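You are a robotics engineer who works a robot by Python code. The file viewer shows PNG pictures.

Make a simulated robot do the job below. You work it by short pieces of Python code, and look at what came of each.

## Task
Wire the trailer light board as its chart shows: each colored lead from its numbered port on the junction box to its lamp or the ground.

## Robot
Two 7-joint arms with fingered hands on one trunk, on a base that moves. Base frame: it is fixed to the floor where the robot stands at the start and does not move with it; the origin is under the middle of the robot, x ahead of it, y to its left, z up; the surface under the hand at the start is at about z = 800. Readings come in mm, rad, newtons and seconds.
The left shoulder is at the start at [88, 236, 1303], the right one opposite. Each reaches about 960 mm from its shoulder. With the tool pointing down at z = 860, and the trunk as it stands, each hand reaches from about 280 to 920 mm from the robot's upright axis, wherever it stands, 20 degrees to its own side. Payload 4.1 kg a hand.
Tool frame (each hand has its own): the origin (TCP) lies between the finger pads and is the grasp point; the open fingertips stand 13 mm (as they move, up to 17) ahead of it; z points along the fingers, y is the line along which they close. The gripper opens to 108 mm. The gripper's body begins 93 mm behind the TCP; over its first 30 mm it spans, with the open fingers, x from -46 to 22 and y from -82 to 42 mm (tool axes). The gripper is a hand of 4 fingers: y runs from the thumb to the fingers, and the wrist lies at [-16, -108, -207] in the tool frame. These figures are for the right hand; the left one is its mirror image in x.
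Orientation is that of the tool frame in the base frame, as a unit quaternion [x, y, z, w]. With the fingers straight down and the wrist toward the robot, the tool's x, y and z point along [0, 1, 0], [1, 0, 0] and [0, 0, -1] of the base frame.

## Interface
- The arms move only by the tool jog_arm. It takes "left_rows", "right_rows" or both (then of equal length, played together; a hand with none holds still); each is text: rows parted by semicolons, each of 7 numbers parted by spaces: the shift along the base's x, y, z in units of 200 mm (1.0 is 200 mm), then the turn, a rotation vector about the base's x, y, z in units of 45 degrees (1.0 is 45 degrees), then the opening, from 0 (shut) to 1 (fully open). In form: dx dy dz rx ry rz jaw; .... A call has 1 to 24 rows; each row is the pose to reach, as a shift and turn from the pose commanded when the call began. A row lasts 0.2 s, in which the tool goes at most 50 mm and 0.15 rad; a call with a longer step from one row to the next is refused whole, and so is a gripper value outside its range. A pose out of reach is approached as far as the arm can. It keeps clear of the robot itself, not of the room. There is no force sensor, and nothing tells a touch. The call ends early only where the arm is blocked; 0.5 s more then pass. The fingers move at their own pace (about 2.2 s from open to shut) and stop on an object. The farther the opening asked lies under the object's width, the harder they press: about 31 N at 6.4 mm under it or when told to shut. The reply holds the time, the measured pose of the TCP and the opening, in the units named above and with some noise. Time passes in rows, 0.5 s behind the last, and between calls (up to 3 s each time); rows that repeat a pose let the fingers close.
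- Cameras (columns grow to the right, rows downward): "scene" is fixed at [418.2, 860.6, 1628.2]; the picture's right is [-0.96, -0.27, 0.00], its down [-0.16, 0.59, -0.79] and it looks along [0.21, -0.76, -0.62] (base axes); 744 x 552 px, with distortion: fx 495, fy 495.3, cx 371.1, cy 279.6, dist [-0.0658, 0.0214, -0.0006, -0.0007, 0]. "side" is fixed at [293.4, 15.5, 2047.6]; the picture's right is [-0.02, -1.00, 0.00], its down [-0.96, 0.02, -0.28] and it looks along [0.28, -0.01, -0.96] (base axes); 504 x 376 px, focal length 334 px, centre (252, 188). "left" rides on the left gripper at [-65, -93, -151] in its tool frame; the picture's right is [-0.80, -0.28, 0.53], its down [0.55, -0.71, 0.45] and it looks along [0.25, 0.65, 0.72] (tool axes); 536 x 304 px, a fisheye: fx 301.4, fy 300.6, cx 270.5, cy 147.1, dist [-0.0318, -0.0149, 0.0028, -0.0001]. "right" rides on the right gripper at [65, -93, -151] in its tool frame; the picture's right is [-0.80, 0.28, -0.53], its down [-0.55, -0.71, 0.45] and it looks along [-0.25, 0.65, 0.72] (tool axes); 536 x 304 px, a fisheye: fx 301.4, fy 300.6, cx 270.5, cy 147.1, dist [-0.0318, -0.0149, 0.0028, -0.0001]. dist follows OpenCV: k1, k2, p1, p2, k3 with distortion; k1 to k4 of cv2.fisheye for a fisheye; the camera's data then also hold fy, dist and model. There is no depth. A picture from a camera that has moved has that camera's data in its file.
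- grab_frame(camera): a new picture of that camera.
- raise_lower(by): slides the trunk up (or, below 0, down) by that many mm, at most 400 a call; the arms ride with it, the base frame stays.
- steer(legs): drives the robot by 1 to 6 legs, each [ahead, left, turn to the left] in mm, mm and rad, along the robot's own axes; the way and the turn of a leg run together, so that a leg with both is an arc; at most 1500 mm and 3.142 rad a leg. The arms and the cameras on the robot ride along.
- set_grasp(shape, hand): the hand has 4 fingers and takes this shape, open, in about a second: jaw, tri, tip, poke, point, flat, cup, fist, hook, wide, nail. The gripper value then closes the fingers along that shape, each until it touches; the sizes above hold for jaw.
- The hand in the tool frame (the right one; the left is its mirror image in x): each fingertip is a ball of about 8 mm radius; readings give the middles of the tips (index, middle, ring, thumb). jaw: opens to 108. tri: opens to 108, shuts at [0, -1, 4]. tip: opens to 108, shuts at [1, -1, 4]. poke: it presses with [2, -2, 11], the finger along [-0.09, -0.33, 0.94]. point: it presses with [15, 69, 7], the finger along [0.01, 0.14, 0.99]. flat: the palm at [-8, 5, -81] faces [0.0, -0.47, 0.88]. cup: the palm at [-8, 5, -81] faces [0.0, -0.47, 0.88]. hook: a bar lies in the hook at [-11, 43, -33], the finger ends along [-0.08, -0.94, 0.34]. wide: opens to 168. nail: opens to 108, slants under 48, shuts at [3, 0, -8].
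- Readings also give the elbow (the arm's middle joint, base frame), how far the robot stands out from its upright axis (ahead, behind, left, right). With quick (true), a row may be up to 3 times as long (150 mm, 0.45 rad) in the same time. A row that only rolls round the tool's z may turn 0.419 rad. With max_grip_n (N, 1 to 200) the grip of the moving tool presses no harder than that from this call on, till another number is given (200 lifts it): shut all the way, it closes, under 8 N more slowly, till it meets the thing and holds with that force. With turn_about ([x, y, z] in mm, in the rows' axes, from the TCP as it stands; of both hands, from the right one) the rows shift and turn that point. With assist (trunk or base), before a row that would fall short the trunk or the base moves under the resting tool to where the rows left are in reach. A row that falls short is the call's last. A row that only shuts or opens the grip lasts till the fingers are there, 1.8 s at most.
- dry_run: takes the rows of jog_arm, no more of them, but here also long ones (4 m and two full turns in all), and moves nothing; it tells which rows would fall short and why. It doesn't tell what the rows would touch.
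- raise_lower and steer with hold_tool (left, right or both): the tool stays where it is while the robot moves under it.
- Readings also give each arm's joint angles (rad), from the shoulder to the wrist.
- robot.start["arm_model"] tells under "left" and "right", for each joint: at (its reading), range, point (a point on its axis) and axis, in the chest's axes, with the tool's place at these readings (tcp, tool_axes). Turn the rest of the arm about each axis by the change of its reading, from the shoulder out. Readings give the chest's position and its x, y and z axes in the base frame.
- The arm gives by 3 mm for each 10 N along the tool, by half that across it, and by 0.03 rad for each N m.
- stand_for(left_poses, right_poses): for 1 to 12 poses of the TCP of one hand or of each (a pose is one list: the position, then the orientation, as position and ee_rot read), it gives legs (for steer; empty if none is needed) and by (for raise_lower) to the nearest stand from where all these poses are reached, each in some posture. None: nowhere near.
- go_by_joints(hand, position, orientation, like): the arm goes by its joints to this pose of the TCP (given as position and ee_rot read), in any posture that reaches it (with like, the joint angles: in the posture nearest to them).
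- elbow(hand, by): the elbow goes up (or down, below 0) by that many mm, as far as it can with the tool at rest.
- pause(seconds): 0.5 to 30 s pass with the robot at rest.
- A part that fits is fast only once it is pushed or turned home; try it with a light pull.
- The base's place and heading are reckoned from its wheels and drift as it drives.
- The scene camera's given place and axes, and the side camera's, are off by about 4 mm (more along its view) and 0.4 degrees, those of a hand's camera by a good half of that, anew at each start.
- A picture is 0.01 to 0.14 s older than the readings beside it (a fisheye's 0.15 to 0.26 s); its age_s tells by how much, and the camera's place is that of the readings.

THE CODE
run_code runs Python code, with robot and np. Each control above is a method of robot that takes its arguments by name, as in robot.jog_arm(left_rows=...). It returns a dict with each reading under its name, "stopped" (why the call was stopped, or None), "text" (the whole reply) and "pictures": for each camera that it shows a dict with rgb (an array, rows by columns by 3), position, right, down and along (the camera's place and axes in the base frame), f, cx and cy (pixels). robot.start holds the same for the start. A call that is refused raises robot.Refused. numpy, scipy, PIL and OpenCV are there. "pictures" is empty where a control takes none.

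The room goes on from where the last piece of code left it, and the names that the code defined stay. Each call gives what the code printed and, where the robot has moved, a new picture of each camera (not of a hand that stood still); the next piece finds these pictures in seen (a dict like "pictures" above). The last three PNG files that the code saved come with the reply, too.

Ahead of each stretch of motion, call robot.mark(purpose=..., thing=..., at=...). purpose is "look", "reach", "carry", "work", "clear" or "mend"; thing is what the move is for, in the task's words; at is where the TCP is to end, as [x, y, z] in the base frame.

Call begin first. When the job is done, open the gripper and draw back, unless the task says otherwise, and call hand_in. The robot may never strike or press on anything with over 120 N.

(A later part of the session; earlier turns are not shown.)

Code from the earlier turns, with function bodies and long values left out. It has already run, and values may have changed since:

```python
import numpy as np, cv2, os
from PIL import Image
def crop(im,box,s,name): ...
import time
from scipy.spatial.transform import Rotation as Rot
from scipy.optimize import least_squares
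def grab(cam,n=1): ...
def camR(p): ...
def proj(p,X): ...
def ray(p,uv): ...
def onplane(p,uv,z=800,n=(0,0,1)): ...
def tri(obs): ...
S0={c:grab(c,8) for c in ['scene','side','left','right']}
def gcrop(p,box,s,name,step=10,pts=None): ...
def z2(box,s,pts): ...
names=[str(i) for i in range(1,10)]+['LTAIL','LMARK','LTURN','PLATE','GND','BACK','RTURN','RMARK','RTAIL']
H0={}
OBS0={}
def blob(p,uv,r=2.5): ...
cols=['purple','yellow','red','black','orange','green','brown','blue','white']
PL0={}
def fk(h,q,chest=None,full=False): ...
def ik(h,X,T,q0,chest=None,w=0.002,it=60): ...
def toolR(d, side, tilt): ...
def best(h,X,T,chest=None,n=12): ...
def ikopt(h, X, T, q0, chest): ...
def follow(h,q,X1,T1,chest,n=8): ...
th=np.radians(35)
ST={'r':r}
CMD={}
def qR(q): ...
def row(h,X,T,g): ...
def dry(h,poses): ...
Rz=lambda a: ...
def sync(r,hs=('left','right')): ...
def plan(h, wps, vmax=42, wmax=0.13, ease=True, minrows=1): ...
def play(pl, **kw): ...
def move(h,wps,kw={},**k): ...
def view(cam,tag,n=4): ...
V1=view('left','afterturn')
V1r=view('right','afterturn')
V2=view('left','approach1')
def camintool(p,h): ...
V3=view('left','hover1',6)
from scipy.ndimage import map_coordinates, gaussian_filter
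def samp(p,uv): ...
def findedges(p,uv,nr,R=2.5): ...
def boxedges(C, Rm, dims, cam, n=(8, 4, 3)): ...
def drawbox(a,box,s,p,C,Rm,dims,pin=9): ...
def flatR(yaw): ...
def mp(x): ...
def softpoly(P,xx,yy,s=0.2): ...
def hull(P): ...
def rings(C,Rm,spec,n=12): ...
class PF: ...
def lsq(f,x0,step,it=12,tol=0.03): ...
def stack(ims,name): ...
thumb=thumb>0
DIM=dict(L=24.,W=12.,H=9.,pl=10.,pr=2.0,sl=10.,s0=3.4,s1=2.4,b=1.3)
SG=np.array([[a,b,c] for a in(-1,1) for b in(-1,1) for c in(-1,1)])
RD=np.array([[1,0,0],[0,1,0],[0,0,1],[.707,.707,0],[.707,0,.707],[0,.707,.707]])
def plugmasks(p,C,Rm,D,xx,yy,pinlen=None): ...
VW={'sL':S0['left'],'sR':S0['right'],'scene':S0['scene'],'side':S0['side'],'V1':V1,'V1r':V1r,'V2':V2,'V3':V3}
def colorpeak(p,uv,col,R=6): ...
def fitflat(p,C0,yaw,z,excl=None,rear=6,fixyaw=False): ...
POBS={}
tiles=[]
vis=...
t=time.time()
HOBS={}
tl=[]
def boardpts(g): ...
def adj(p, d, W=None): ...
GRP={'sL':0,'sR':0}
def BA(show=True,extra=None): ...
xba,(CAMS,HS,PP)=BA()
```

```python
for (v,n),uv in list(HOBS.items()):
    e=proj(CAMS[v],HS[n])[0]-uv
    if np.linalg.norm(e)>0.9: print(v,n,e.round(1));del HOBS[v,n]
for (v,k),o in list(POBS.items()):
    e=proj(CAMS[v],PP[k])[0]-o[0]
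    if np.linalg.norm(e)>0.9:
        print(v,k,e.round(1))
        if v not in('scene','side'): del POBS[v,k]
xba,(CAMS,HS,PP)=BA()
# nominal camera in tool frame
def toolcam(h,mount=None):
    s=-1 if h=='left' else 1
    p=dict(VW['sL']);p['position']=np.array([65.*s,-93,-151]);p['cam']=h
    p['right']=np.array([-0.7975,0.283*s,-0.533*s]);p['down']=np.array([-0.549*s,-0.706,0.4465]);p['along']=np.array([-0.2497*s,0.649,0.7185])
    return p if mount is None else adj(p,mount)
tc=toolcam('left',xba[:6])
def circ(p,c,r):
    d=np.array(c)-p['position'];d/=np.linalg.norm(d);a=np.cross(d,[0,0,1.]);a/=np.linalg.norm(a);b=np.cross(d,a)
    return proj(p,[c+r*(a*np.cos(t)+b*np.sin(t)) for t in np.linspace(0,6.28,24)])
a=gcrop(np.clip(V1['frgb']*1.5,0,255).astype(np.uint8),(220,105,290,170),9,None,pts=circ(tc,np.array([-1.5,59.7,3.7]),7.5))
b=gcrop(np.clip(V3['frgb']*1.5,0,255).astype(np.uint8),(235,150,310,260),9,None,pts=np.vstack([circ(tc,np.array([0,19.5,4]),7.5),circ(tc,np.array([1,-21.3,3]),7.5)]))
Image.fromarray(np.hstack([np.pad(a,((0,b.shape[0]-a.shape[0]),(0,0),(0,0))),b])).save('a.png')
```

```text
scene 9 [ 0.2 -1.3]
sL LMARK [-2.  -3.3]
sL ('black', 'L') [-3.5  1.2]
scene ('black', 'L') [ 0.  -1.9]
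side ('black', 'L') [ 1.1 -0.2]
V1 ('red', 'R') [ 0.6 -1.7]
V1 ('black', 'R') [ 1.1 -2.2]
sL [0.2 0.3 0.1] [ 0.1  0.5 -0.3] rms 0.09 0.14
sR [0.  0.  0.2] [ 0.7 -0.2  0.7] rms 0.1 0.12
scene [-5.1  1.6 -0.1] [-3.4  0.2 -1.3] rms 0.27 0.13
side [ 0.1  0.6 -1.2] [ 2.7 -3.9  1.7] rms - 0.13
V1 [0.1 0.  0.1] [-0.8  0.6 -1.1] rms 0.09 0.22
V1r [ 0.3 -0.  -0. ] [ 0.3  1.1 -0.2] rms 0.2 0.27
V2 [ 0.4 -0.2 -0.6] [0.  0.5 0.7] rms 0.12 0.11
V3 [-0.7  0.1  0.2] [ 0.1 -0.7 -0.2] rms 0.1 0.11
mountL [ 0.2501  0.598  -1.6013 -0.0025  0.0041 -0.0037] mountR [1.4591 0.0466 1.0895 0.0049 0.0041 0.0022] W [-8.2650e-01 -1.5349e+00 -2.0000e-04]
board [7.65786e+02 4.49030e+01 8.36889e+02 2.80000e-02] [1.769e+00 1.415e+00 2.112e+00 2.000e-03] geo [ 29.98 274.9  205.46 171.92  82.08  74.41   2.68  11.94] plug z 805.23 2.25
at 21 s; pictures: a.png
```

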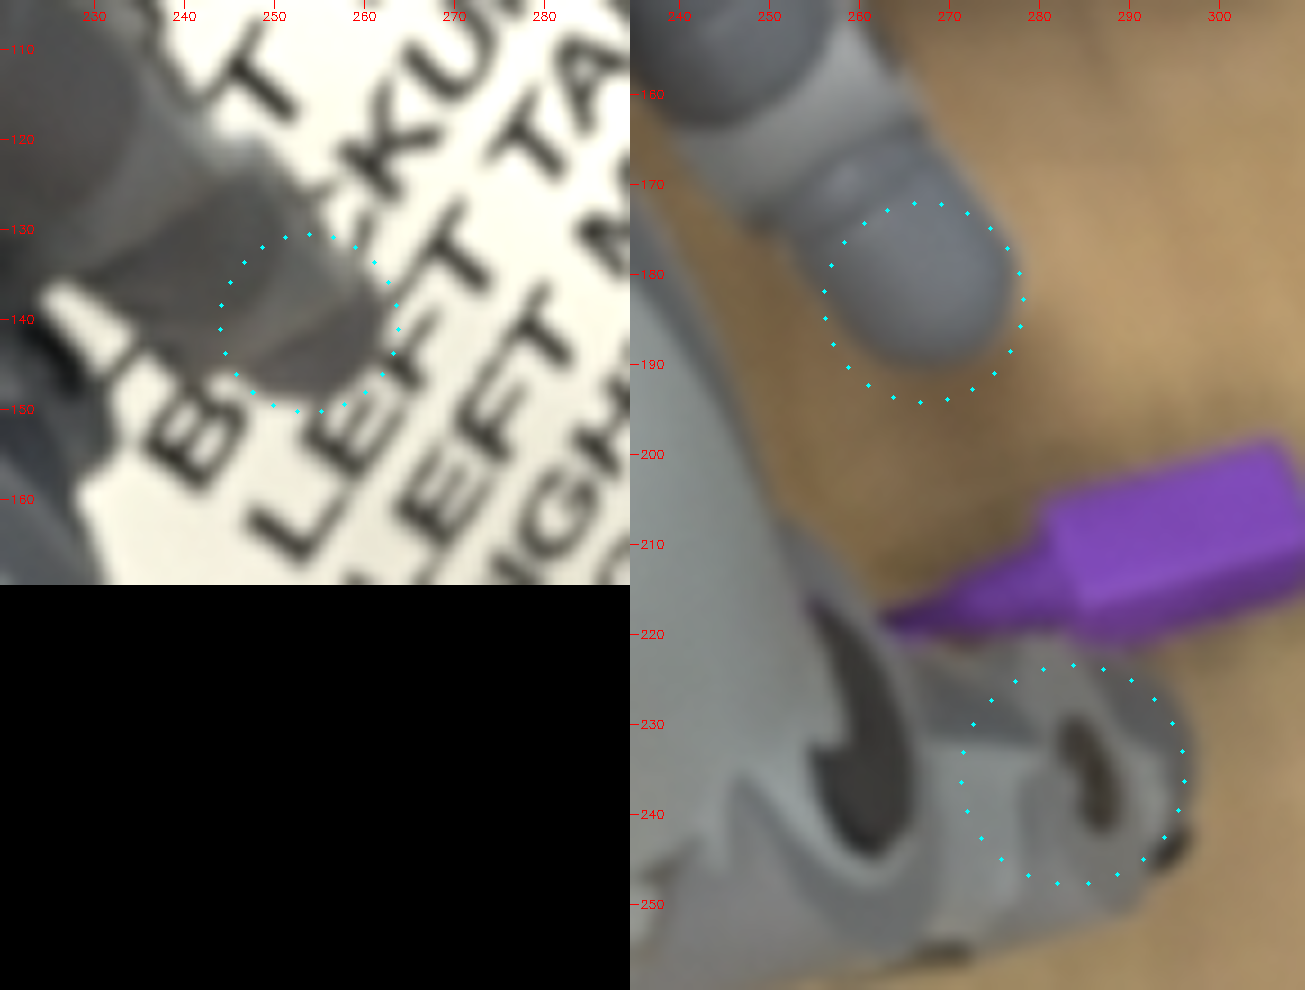

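```python
MOUNT={'left':xba[:6].copy(),'right':xba[6:12].copy()}
ZT=800.8
PINCH=np.array([0,-1,3.7])
def cview(cam,tag,n=4):
    p=view(cam,tag,n);q=adj(p,MOUNT[cam]);q['orig']=p;return q
def toolpose(q):
    # hand pose implied by a (mount corrected) camera pose
    tc=toolcam(q['cam'],MOUNT[q['cam']]);T=camR(q).T@camR(tc);return q['position']-T@tc['position'],T
def intool(q,X): 
    x,T=toolpose(q);return T.T@(np.array(X)-x)
for v in ('V2','V3'):
    x,T=toolpose(CAMS[v]);X,Tc,_=VW[v]['cmd']['left'];print(v,(x-X).round(1),Rot.from_matrix(T@Tc.T).as_rotvec().round(4))
C=PP['purple','R'];yaw=-1.43;d=Rz(yaw)[:,0];TP=toolR(d,1,th)
G=np.r_[(C-3*d)[:2],ZT+7.0]-TP@PINCH
print(G)
r=move('left',[(G+[0,0,20]-d*3,TP,None),(G+[0,0,5],TP,None)],vmax=14)
V4=cview('left','pregrasp',6)
x,T=toolpose(V4);print((x-CMD['left'][0]).round(1),Rot.from_matrix(T@TP.T).as_rotvec().round(4))
C4,y4,e,F=fitflat(V4,C,yaw,805.2,thumb);print(C4,y4,e,intool(V4,C4))
stack([gcrop(np.clip(V4['frgb']*1.5,0,255).astype(np.uint8),(230,160,330,255),8,None),F.show()],'a.png')
```

```text
V2 [ 0.1 -1.5  2.1] [ 0.0039 -0.0023 -0.0016]
V3 [2.7 2.6 0.3] [0.0024 0.0009 0.0003]
[ 724.38887288 -225.66290426  810.83086256]
left t 24.1 at [725.5, -223.5, 817.2] err [1.1 2.2 1.4] [ 0.002  0.004 -0.002] w 27.2 elbow [452.9, 199.4, 1010.3] q [0.586, 0.433, -0.915, 1.354, -0.037, -0.915, 2.009] chest z 1292.1
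[1.3 0.8 1. ] [ 0.0041  0.0041 -0.0008]
[ 723.60599915 -231.37162004  805.2       ] -1.3668637450343224 7.1397814492674065 [ 1.6117608  -2.95723673 13.05248254]
at 26 s; pictures: scene, left, side, a.png
```

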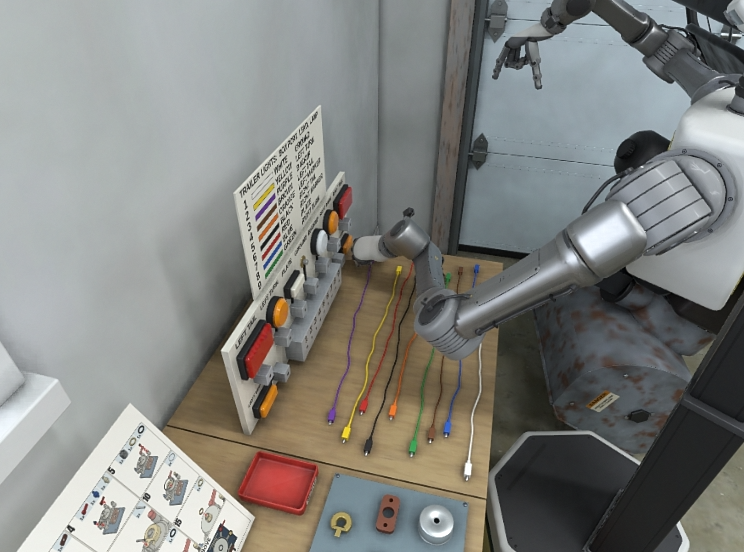

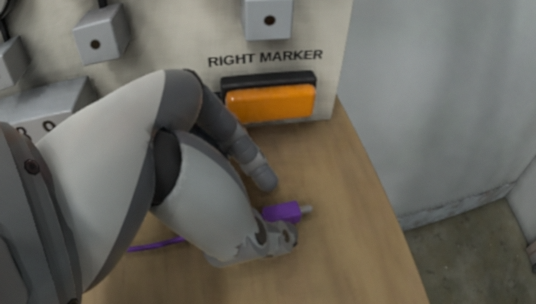

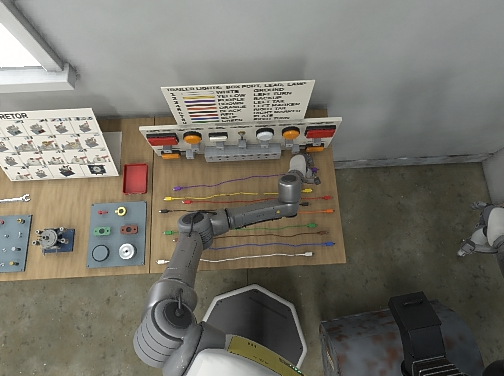

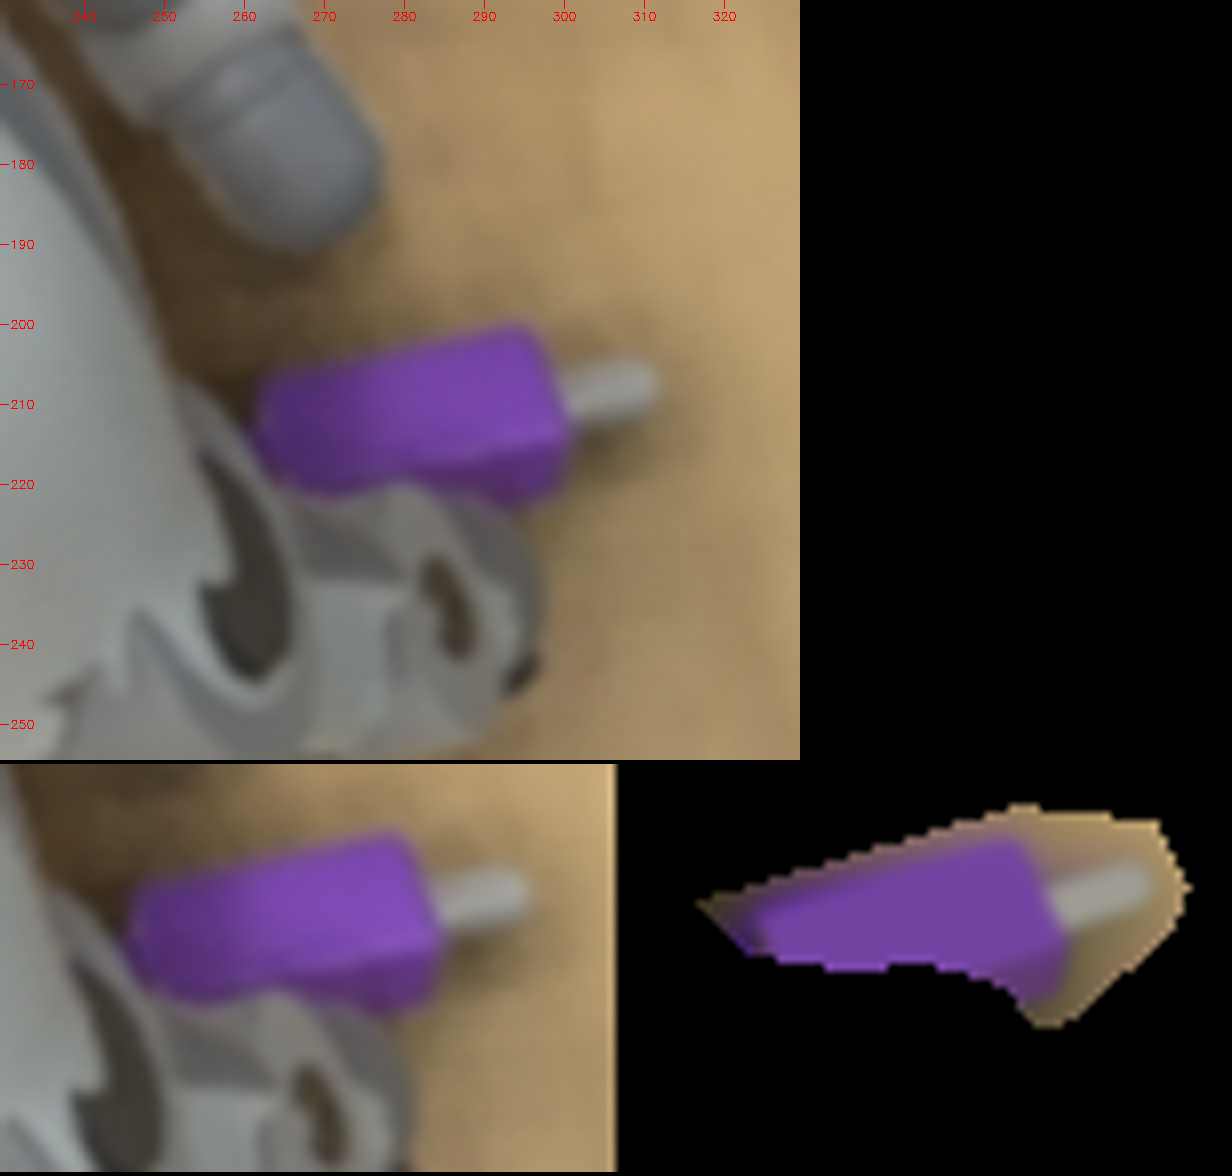

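```python
def pf_res(s,C,Rm,D=None,du=(0,0),sig=None):
    D=D or DIM
    ms=plugmasks(s.p,C,Rm,D,s.xx-du[0],s.yy-du[1],s.pinlen);sig=sig or s.sig;sh=s.m.shape
    B=[cv2.resize(cv2.GaussianBlur(m.astype(np.float32),(0,0),sig*s.ss),sh[::-1],interpolation=cv2.INTER_AREA) for m in ms]
    al=sum(B);halo=cv2.GaussianBlur(al,(0,0),3.5)[s.m];B=[b[s.m] for b in B];bg=1-al[s.m]
    if not hasattr(s,'cb'):
        s.cb=np.median(s.Y[bg>0.97],0) if (bg>0.97).sum()>5 else s.Y[bg.argmax()];s.cb=s.cb/np.linalg.norm(s.cb)
        bd=B[0]+B[1]+B[2];s.cp=np.median(s.Y[bd>0.85*bd.max()],0);s.cp=s.cp/np.linalg.norm(s.cp)
        cq=proj(s.p,[C,C+Rm[:,0]*12]);e=cq[1]-cq[0];x0,y0=s.box[:2];yy,xx=np.nonzero(s.m)
        s.t=((xx+x0-cq[0,0])*e[0]+(yy+y0-cq[0,1])*e[1])/(e@e);s.n=(-(xx+x0-cq[0,0])*e[1]+(yy+y0-cq[0,1])*e[0])/(e@e)
        s.w=np.ones(len(s.t))
    t,n=s.t,s.n;I=np.eye(3);bd=B[0]+B[1]+B[2]
    cols_=[np.outer(b,I[c]) for b in (bd,B[3],bg) for c in range(3)]
    cols_+=[np.outer(b,s.cp) for b in (B[1],B[2],B[4],bd*t,bd*t*t,B[1]*t,B[0]*n)]
    cols_+=[np.outer(b,s.cb) for b in (bg*t,bg*n,bg*t*t,bg*t*n,bg*halo,bg*halo*t,bg*halo*n)]
    cols_+=[np.outer(b,[.58,.58,.58]) for b in (B[3]*n*3,B[3]*(t-1.4))]
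    A=np.stack([c.ravel() for c in cols_],1);w=np.repeat(s.w,3);Aw=A*w[:,None]
    c=np.linalg.solve(Aw.T@Aw+1e-3*np.eye(A.shape[1]),Aw.T@(s.Y.ravel()*w));s.fit=(A@c).reshape(-1,3);s.c=c
    return (s.fit-s.Y).ravel()*w
PF.res=pf_res
def reweight(F,k=2.5):
    e=np.linalg.norm(F.fit-F.Y,axis=1);sc=max(np.median(e),1.5)*k;F.w=1/np.sqrt(1+(e/sc)**2)
V3c=adj(V3,MOUNT['left']);V2c=adj(V2,MOUNT['left'])
outs=[]
for p in (V2c,V3c,V4):
    C0,y0,e,F=fitflat(p,C if p is V4 else onplane(p,POBS['V2' if p is V2c else 'V3',('purple','R')][0],805.2),-1.43,805.2,thumb)
    print(C0,y0,e)
    def f(x): return F.res(np.r_[x[:2],805.2],Rz(x[2]),dict(DIM,L=x[3],W=x[4],H=x[5],pl=x[6],pr=x[7]),sig=x[8])
    x,e=lsq(f,[C0[0],C0[1],y0,24,12,9,10,2.,.95],[.1,.1,.005,.1,.1,.1,.1,.05,.03]);print(x.round(2),e);outs.append(F.show())
stack(outs,'a.png')
```

```text
[ 724.49896492 -230.30172466  805.2       ] -1.439590445362996 3.099423328212404
[ 724.44 -230.18   -1.44   24.33   12.3     9.67    9.37    2.41    1.18] 2.802969450184029
[ 724.36954137 -231.82474185  805.2       ] -1.4575093586778165 3.4933468545092707
[ 724.14 -231.73   -1.47   24.04   12.7     9.69    9.04    2.39    1.38] 2.768518737927615
[ 725.15346211 -231.06250211  805.2       ] -1.4806899796743265 3.4761223328742545
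[ 724.97 -231.18   -1.49   23.52   12.27    9.51    9.52    2.48    1.47] 2.9812794226284267
at 26 s; pictures: a.png
```

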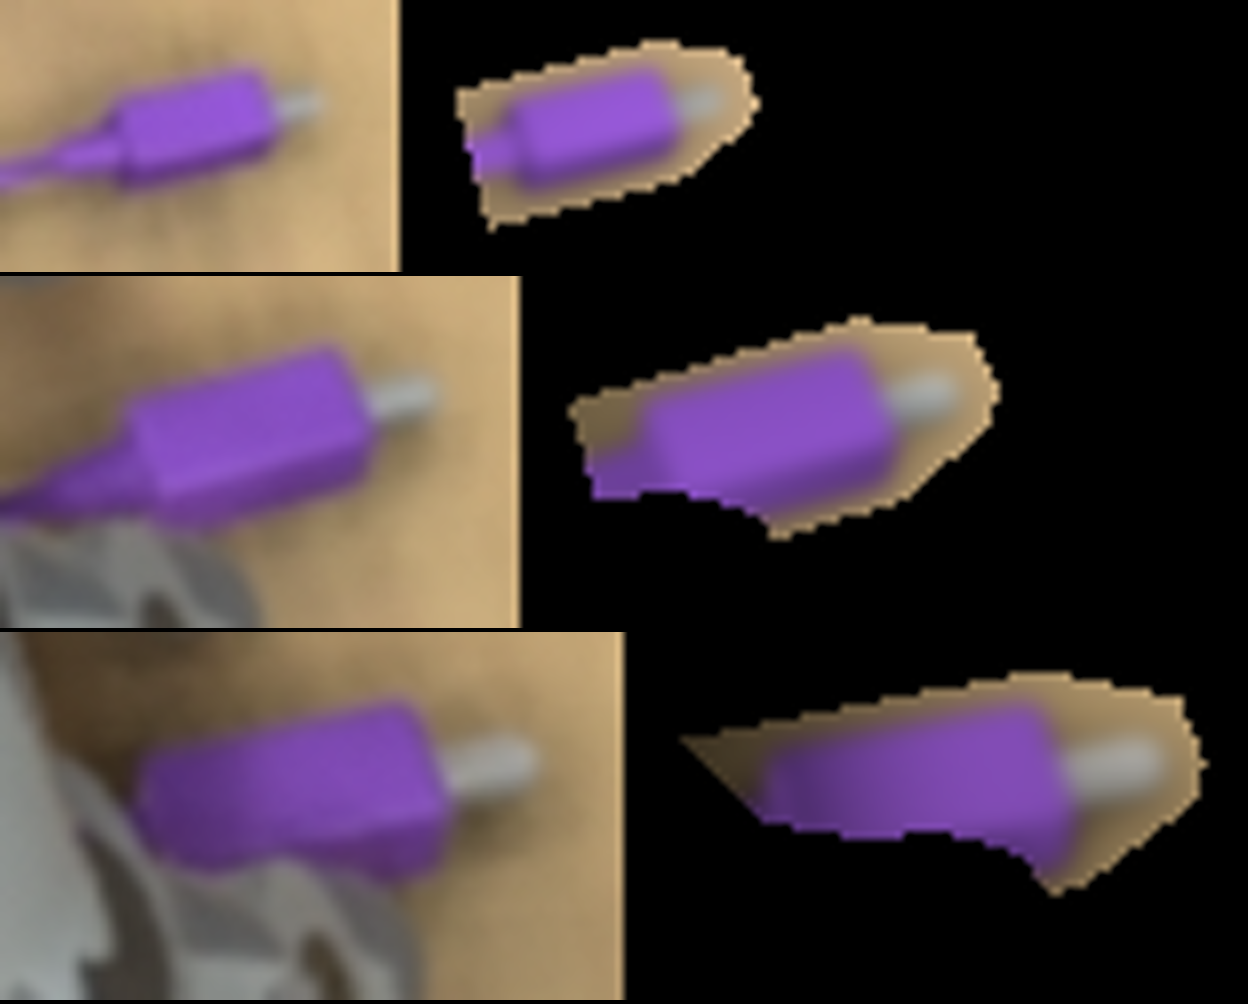

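```python
YC=np.array([[.299,.587,.114],[-.169,-.331,.5],[.5,-.419,-.081]]);YCi=np.linalg.inv(YC)
SIG={'left':(0.8,1.4),'right':(0.8,1.4),'scene':(0.5,1.1),'side':(0.45,1.1)}
def pf_res(s,C,Rm,D=None,du=(0,0),sig=None):
    D=D or DIM
    ms=plugmasks(s.p,C,Rm,D,s.xx-du[0],s.yy-du[1],s.pinlen);sig=sig or s.sig;sh=s.m.shape
    bl=lambda m,g:cv2.resize(cv2.GaussianBlur(m.astype(np.float32),(0,0),g*s.ss),sh[::-1],interpolation=cv2.INTER_AREA)
    B=[bl(m,sig[0]) for m in ms];al=sum(B);halo=cv2.GaussianBlur(al,(0,0),3.5)[s.m];B=[b[s.m] for b in B];bg=1-al[s.m]
    if not hasattr(s,'t'):
        cq=proj(s.p,[C,C+Rm[:,0]*12]);e=cq[1]-cq[0];x0,y0=s.box[:2];yy,xx=np.nonzero(s.m)
        s.t=((xx+x0-cq[0,0])*e[0]+(yy+y0-cq[0,1])*e[1])/(e@e);s.n=(-(xx+x0-cq[0,0])*e[1]+(yy+y0-cq[0,1])*e[0])/(e@e)
        s.w=np.ones(len(s.t));s.Z=s.Y@YC.T
    t,n=s.t,s.n;bd=B[0]+B[1]+B[2]
    A1=np.array(B+[bd*t,bd*t*t,B[1]*t,B[3]*n*3,B[3]*(t-1.4),bg,bg*t,bg*n,bg*t*t,bg*t*n,bg*halo,bg*halo*t,bg*halo*n]).T
    cb=bl(ms[0]+ms[1]+ms[2]+ms[4],sig[1])[s.m];cs=bl(ms[1],sig[1])[s.m];cp=bl(ms[3],sig[1])[s.m];cg=1-cb-cp
    A2=np.array([cb,cs,cb*t,cb*t*t,cp,cg,cg*t,cg*n,cg*t*t]).T
    out=[]
    for A,Z in ((A1,s.Z[:,:1]),(A2,s.Z[:,1:])):
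        Aw=A*s.w[:,None];c=np.linalg.solve(Aw.T@Aw+1e-3*np.eye(A.shape[1]),Aw.T@(Z*s.w[:,None]));out.append(A@c)
    Zf=np.hstack(out);s.fit=Zf@YCi.T
    return ((Zf-s.Z)*s.w[:,None]).ravel()
PF.res=pf_res
outs=[]
for p in (V2c,V3c,V4):
    C0,y0,e,F=fitflat(p,C if p is V4 else onplane(p,POBS['V2' if p is V2c else 'V3',('purple','R')][0],805.2),-1.43,805.2,thumb)
    print(C0,y0,e)
    def f(x): return F.res(np.r_[x[:2],805.2],Rz(x[2]),dict(DIM,L=x[3],W=x[4],H=x[5],pl=x[6],pr=x[7],b=x[10]),sig=x[8:10].tolist())
    x,e=lsq(f,[C0[0],C0[1],y0,24,12,9,10,2.,.8,1.4,1.3],[.1,.1,.005,.1,.1,.1,.1,.05,.03,.03,.1]);print(x.round(2),e);outs.append(F.show())
stack(outs,'a.png')
```

```text
[ 724.48959432 -230.36799784  805.2       ] -1.436717116261473 1.5002100740823134
[ 7.2444e+02 -2.3031e+02 -1.4400e+00  2.3820e+01  1.2080e+01  9.5300e+00
  9.9400e+00  2.5400e+00  6.0000e-01  1.4400e+00  1.1700e+00] 1.434465843168308
[ 724.34843332 -231.88604315  805.2       ] -1.4585638760690596 1.7941735095698257
[ 724.16 -231.81   -1.46   23.95   12.57    9.17    8.97    2.54    0.89
    1.38    1.11] 1.6108574682408774
[ 725.15247881 -231.03762115  805.2       ] -1.4808757274543056 1.8335736715555107
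[ 725.09 -231.02   -1.49   23.96   12.24    8.86    9.46    2.51    1.2
    1.41    1.24] 1.7067968647809784
at 26 s; pictures: a.png
```

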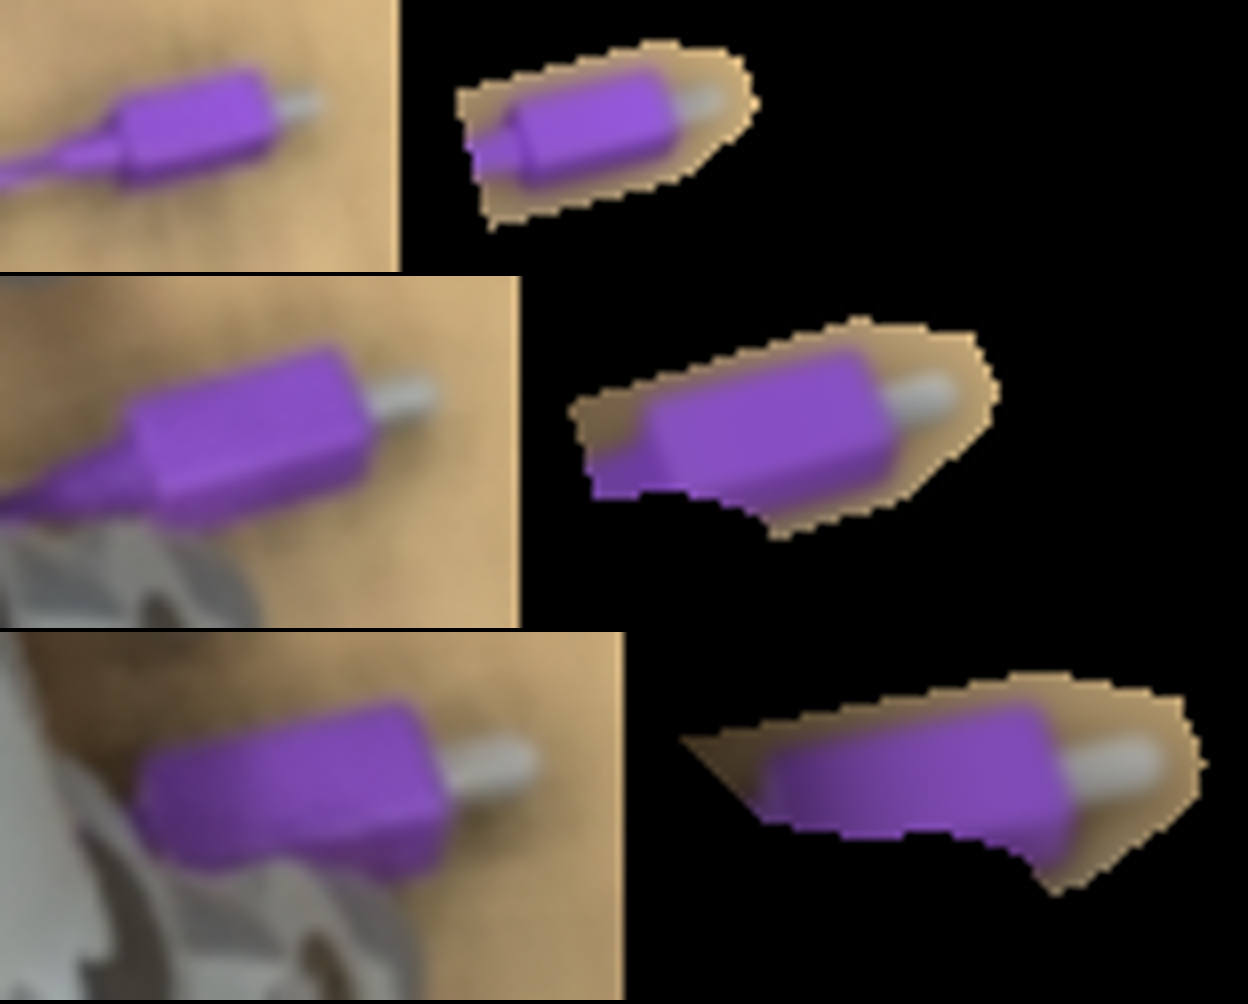

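```python
DIM.update(W=12.1,H=9.0,pl=9.6,pr=2.35,b=1.2);SIG['left']=SIG['right']=(0.9,1.4)
x,T=toolpose(V4);off=x-CMD['left'][0]
G=np.r_[(C0-3*d)[:2],ZT+6.3]-TP@PINCH-off;print(G,CMD['left'][0])
r=move('left',[(G,TP,None)],vmax=4)
V5=cview('left','down',4)
x,T=toolpose(V5);print((x-CMD['left'][0]).round(1),Rot.from_matrix(T@TP.T).as_rotvec().round(4),r['left_fingertips'])
C5,y5,e,F=fitflat(V5,C0,-1.46,805.2,thumb);print(C5,y5,e,intool(V5,C5))
def br(p,g=1.5): return np.clip(p['frgb']*g,0,255).astype(np.uint8)
a=gcrop(br(V5),(230,160,330,255),6,None);b=gcrop(br(V4),(230,160,330,255),6,None)
Image.fromarray(np.hstack([b,a])).save('a.png')
```

```text
[ 724.09115776 -226.58768165  809.12704981] [ 724.38887288 -225.66290426  815.83086256]
left t 28.4 at [724.1, -226.3, 813.0] err [0.  0.3 3.9] [-0.001  0.006 -0.003] w 27.6 elbow [452.0, 193.4, 1008.0] q [0.586, 0.424, -0.915, 1.337, -0.042, -0.901, 2.011] chest z 1292.4
[ 0.1 -0.6  3.9] [-0.0012  0.0051 -0.0004] [[0.5, 20.5, 3.6], [9.1, -3.4, -50.9], [26.4, -7.1, -59.1], [1.0, -21.2, 3.5]]
[ 723.60121512 -231.20141704  805.2       ] -1.4906383404221233 2.0168480126494623 [ 1.28982413 -1.07211151  8.69777509]
at 30 s; pictures: scene, side, a.png
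```

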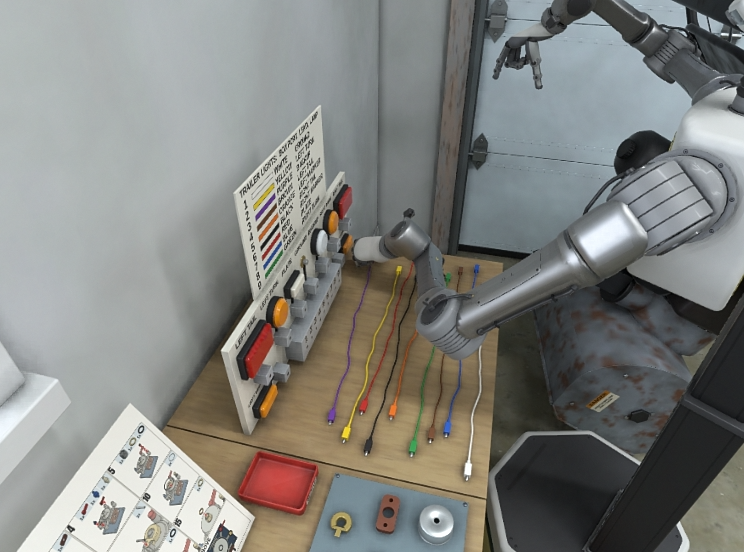

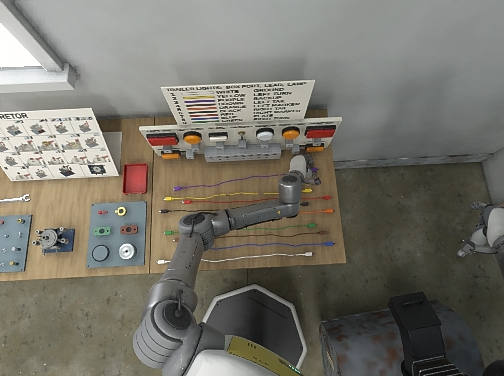

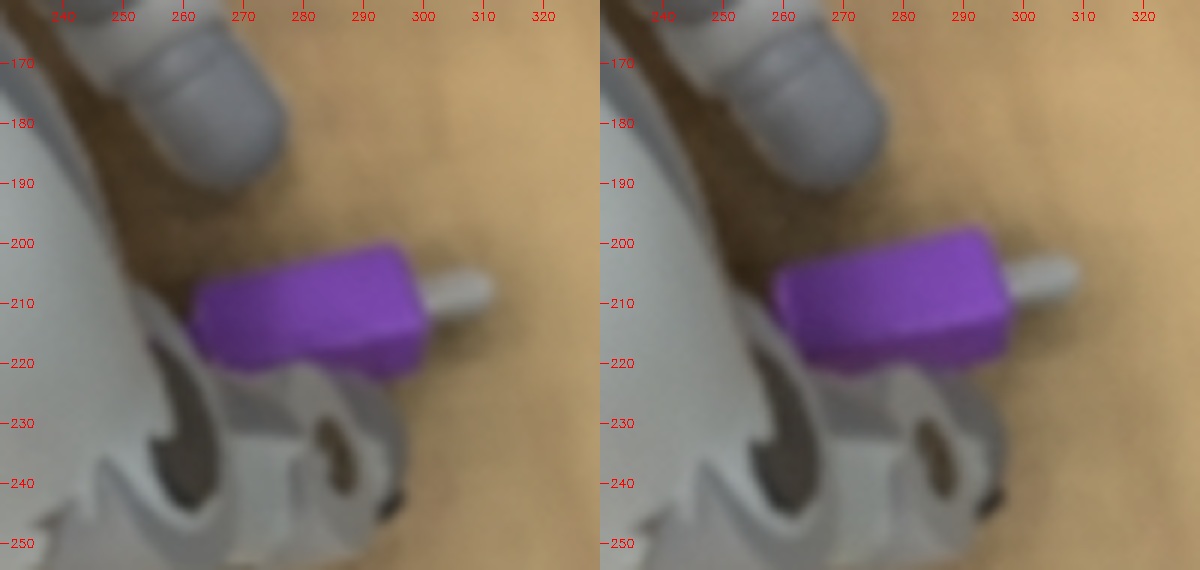

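```python
G1=CMD['left'][0]+[0,0,1.0]
r=play({'left':[(G1,TP,0.15),(G1,TP,0.0),(G1,TP,0.0)]})
V6=cview('left','closed',4)
x,T=toolpose(V6);print((x-CMD['left'][0]).round(1),Rot.from_matrix(T@TP.T).as_rotvec().round(4),r['left_fingertips'])
gcrop(br(V6),(230,160,330,255),10,'a.png');
```

```text
left t 33.2 at [724.5, -227.4, 813.9] err [ 0.4 -0.8  3.8] [0.    0.001 0.003] w 3.7 elbow [449.5, 194.6, 1009.6] q [0.586, 0.417, -0.913, 1.33, -0.056, -0.906, 2.019] chest z 1292.6
[ 0.4 -2.9  3.3] [-0.0004 -0.0017  0.003 ] [[-1.7, 9.4, 3.3], [9.2, -3.7, -54.6], [26.9, -7.3, -63.3], [-1.2, -10.6, 3.0]]
at 34 s; pictures: scene, left, side, a.png
```

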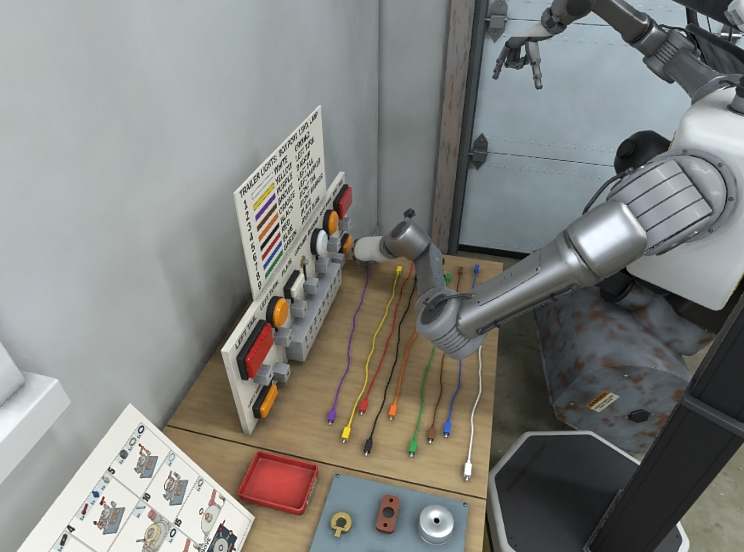

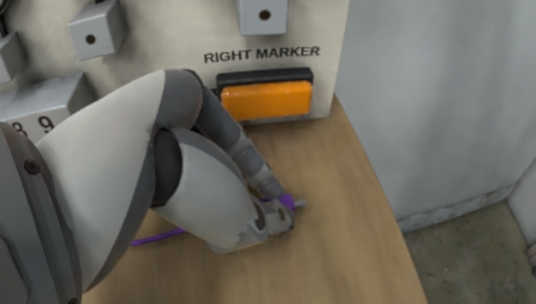

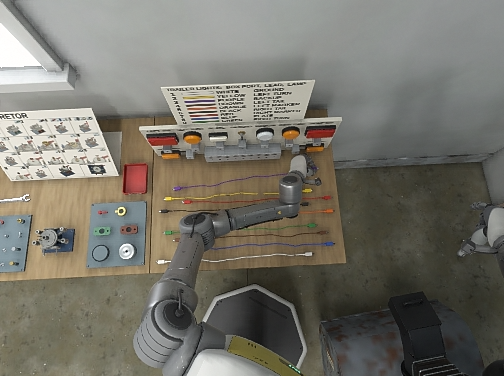

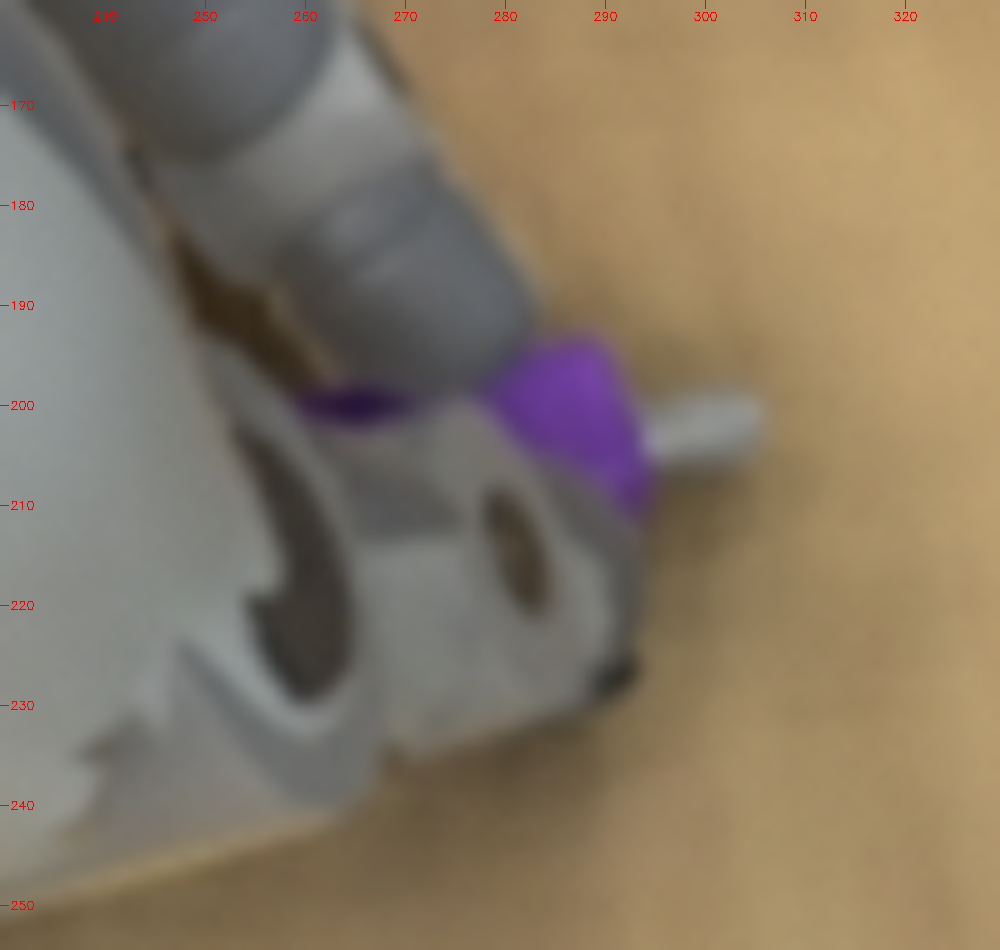

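```python
def holefind(p,n,Hs=None,search=5):
    X=(Hs or HS)[n];uv=proj(p,X)[0];rad=2.6/np.linalg.norm(X-p['position'])*p['f']
    if not(4<uv[0]<531 and 4<uv[1]<299): return None
    g=gaussian_filter(p['frgb'].mean(2),1.0);x,y=int(round(uv[0])),int(round(uv[1]));x0,y0=max(x-search,0),max(y-search,0)
    pa=g[y0:y+search+1,x0:x+search+1];k=np.unravel_index(pa.argmin(),pa.shape)
    return blob(p,(x0+k[1],y0+k[0]),rad*1.25+1.5)
for nm,p in (('V4',V4),('V5',V5),('V6',V6)):
    VW[nm]=p['orig']
    for n in ('RTAIL','RTURN'):
        HOBS[nm,n]=holefind(p,n);print(nm,n,HOBS[nm,n].round(2),(proj(p,HS[n])[0]-HOBS[nm,n]).round(1))
POBS['V4',('purple','R')]=(proj(V4,C0)[0],0,0);POBS['V5',('purple','R')]=(proj(V5,C5)[0],0,0)
xba,(CAMS,HS,PP)=BA()
MOUNT={'left':xba[:6].copy(),'right':xba[6:12].copy()}
for v in ('V3','V4','V5','V6'):
    x,T=toolpose(CAMS[v]);X,Tc,_=VW[v]['cmd']['left'];print(v,x.round(1),(x-X).round(1),Rot.from_matrix(T@Tc.T).as_rotvec().round(4),intool(CAMS[v],PP['purple','R']).round(1))
Cq=PP['purple','R']
a=gcrop(br(V6),(230,160,330,255),8,None);drawbox(a,(230,160,330,255),8,CAMS['V6'],Cq,Rz(-1.46),(24,12,9),10)
sc=view('scene','closed',4);sd=view('side','closed',4);rr=view('right','closed',4)
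b=gcrop(sc,(345,230,395,280),8,None);c=gcrop(rr,(0,80,70,135),7,None)
Image.fromarray(np.hstack([a,np.pad(np.vstack([np.pad(b,((0,0),(0,90),(0,0))),c])[:760],((0,0),(0,0),(0,0)))])).save('a.png')
```

```text
V4 RTAIL [269.17  19.97] [-0.1 -0.1]
V4 RTURN [94.82 43.99] [-0.4  0.3]
V5 RTAIL [266.42  15.06] [-0.6 -2.1]
V5 RTURN [91.4 39.4] [-0.4 -2. ]
V6 RTAIL [264.28  14.72] [-2.6 -0.5]
V6 RTURN [89.94 39.07] [-1.4 -0.2]
sL [0.2 0.3 0.2] [ 0.1  0.2 -0.2] rms 0.09 0.14
sR [0.  0.1 0.2] [ 0.7 -0.3  0.7] rms 0.1 0.13
scene [-4.8  2.  -0.6] [-3.3 -0.1 -1.9] rms 0.27 0.14
side [ 0.1  0.7 -1.9] [ 2.7 -3.8  1. ] rms - 0.13
V1 [0.  0.  0.2] [-0.7  0.3 -1.4] rms 0.09 0.21
V1r [ 0.4 -0.  -0. ] [ 0.4  1.3 -0.2] rms 0.2 0.28
V2 [ 0.7 -0.1 -0.3] [0.2 0.7 0.7] rms 0.1 0.08
V3 [-0.3  0.3  0.4] [ 0.6 -0.8 -0.5] rms 0.1 0.13
V4 [ 0.3  0.5 -0.5] [-0.7  0.7 -0.2] rms 0.09 0.09
V5 [ 0.  -0.7 -0.5] [-0.2  0.2  1. ] rms 0.08 0.09
V6 [-0.9 -0.1  0.4] [ 0.  -0.3 -0.4] rms 0.03 -
mountL [ 0.1157  0.501  -1.3715 -0.0031  0.0048 -0.0042] mountR [1.658  0.1946 1.2189 0.0053 0.0044 0.0017] W [-0.9291 -1.5861 -0.    ]
board [7.65982e+02 4.48130e+01 8.36163e+02 2.80000e-02] [1.656 1.368 1.945 0.002] geo [ 30.   275.27 205.69 171.97  82.16  74.48   2.71  11.97] plug z 804.56 2.08
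V3 [ 703.  -206.5  854.7] [2.7 2.2 0.1] [0.0021 0.0004 0.0006] [ 6.6 19.  56.5]
V4 [ 724.8 -225.2  816.8] [0.4 0.5 1. ] [ 0.0036  0.0049 -0.0012] [ 2.  -1.1 13.6]
V5 [ 724.3 -227.2  813.9] [ 0.2 -0.6  4.8] [-0.0007  0.0052 -0.0013] [ 1.9 -0.3 10.1]
V6 [ 725.  -228.7  813.2] [ 0.9 -2.1  3.1] [-0.0004 -0.0017  0.0034] [ 2.8 -0.8  8.6]
at 39 s; pictures: a.png
```

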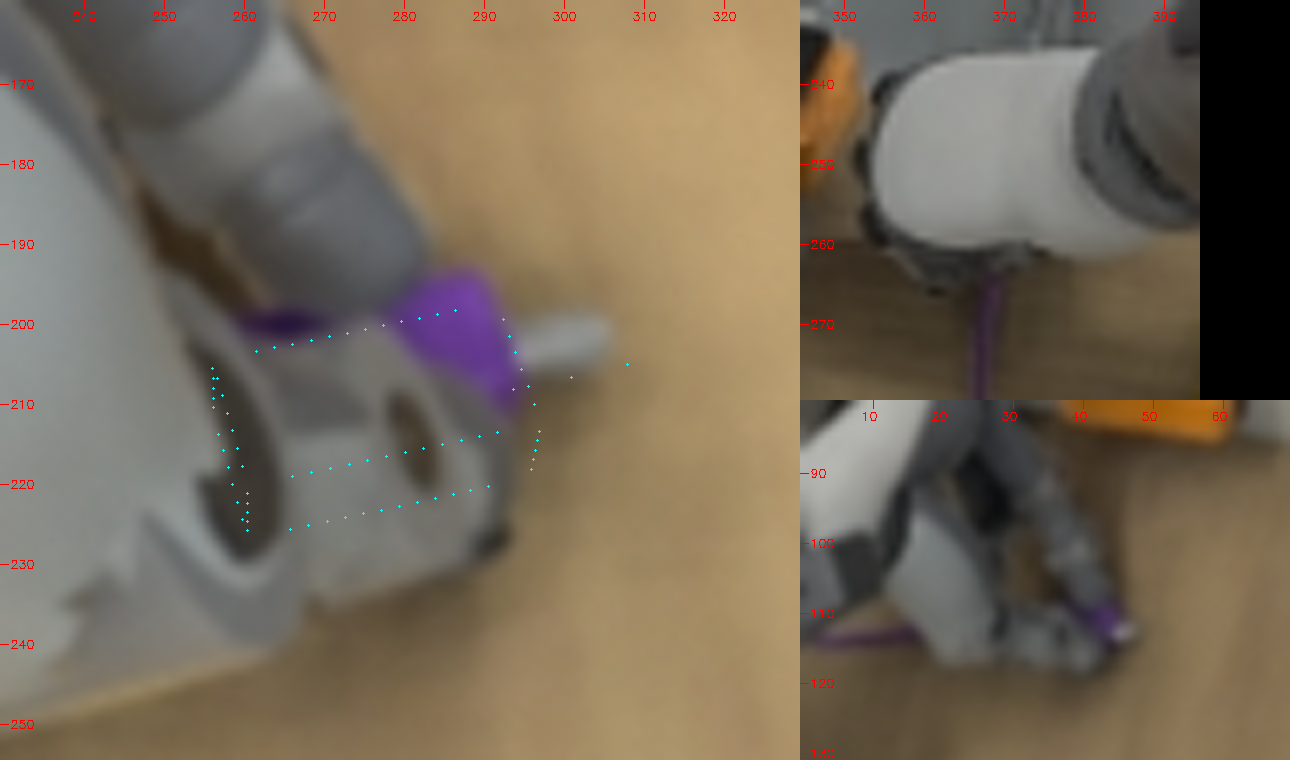

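```python
dS=xba[28+6*2:34+6*2];dSd=xba[28+6*3:34+6*3]
scA=adj(sc,dS);sdA=adj(sd,dSd)
s=ST['r'];Xr=np.array(s['right_position']);Tr=qR(s['right_ee_rot'])
pts=[Xr+Tr@np.array(f) for f in s['right_fingertips']]
grid=[Xr+Tr@np.array([-20,y,z]) for y in(-20,0,20,40) for z in (-60,-40,-20,0)]
sc8=view('scene','closed',8)
a=gcrop(sc8,(485,20,560,100),11,None,pts=proj(scA,pts))
for u,v in proj(scA,grid): cv2.circle(a,(int((u-485+.5)*11),int((v-20+.5)*11)),2,(255,0,0),-1)
Image.fromarray(a).save('a.png')
print(Tr.T@(scA['position']-Xr))
gcrop(sd,(275,140,335,200),12,'b.png');
```

```text
[1195.3288721  -650.46623158 -370.54203084]
at 43 s; pictures: a.png, b.png
```

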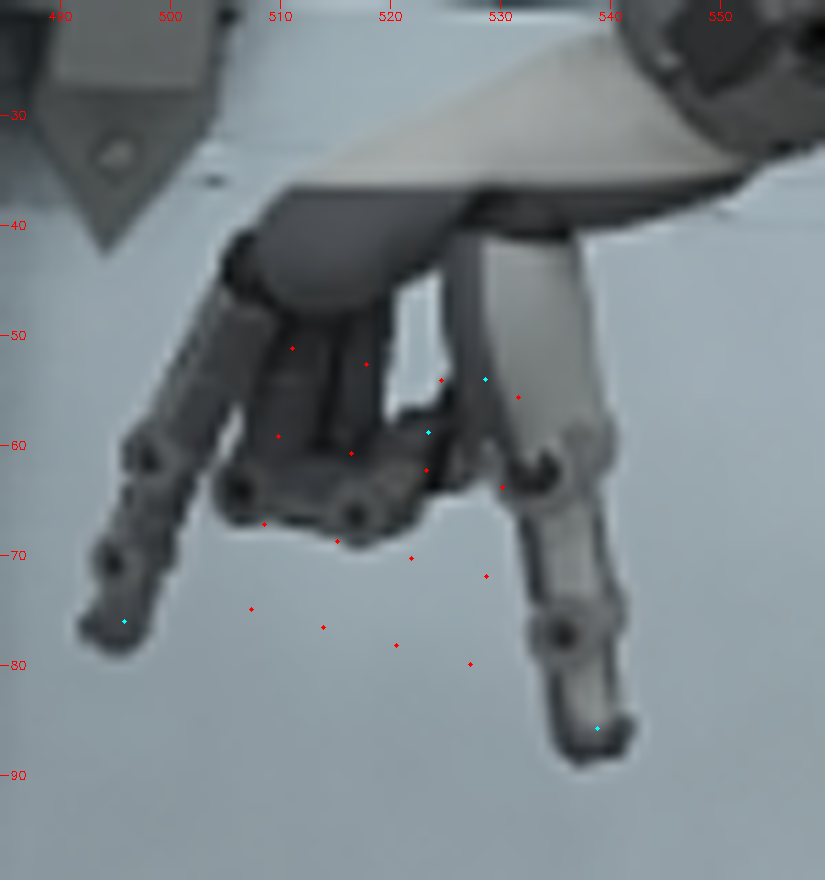

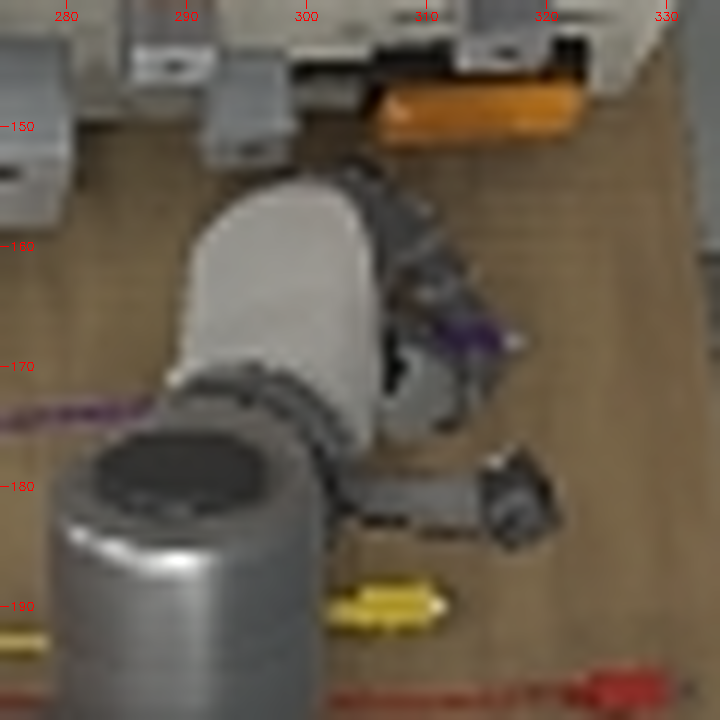

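```python
ex=np.zeros((304,536),np.uint8)
cv2.fillPoly(ex,[np.array([(230,150),(275,165),(286,188),(284,195),(280,199),(286,204),(292,210),(296,215),(297,240),(230,260)])],1);exc=ex>0
Cq=PP['purple','R'];p=CAMS['V6'];outs=[]
Rx=lambda a:Rot.from_rotvec([a,0,0]).as_matrix();Ry=lambda a:Rot.from_rotvec([0,a,0]).as_matrix()
for roll in np.radians([0,-15,-30,-45,-60,-75,-90,15,30]):
    Cs=onplane(p,proj(p,Cq)[0]+[-2,-3.5],806)
    F=PF(p,Cs,Rz(-1.46),excl=exc,margin=4)
    x,e=lsq(lambda x:F.res(np.r_[x[:2],806],Rz(x[2])@Rx(roll)),[Cs[0],Cs[1],-1.46],[.1,.1,.005]);print(np.degrees(roll).round(),x.round(2),round(e,2),intool(p,np.r_[x[:2],806]).round(1))
a=gcrop(br(V6,1.9),(250,180,315,235),16,'a.png')
```

```text
0.0 [ 727.9  -230.8    -1.49] 1.89 [2.1 2.5 7.4]
-15.0 [ 728.4  -230.78   -1.53] 1.84 [2.  3.  7.4]
-30.0 [ 729.23 -230.86   -1.57] 1.84 [1.9 3.9 7.5]
-45.0 [ 729.7  -231.03   -1.6 ] 2.09 [1.7 4.3 7.7]
-60.0 [ 730.58 -231.38   -1.66] 2.54 [1.3 5.1 7.9]
-75.0 [ 729.1  -230.98   -1.57] 2.3 [1.8 3.7 7.6]
-90.0 [ 728.21 -230.83   -1.52] 2.09 [2.  2.8 7.4]
15.0 [ 727.99 -230.76   -1.49] 2.02 [2.1 2.6 7.4]
30.0 [ 728.84 -230.85   -1.54] 2.25 [1.9 3.5 7.5]
at 43 s; pictures: a.png
```

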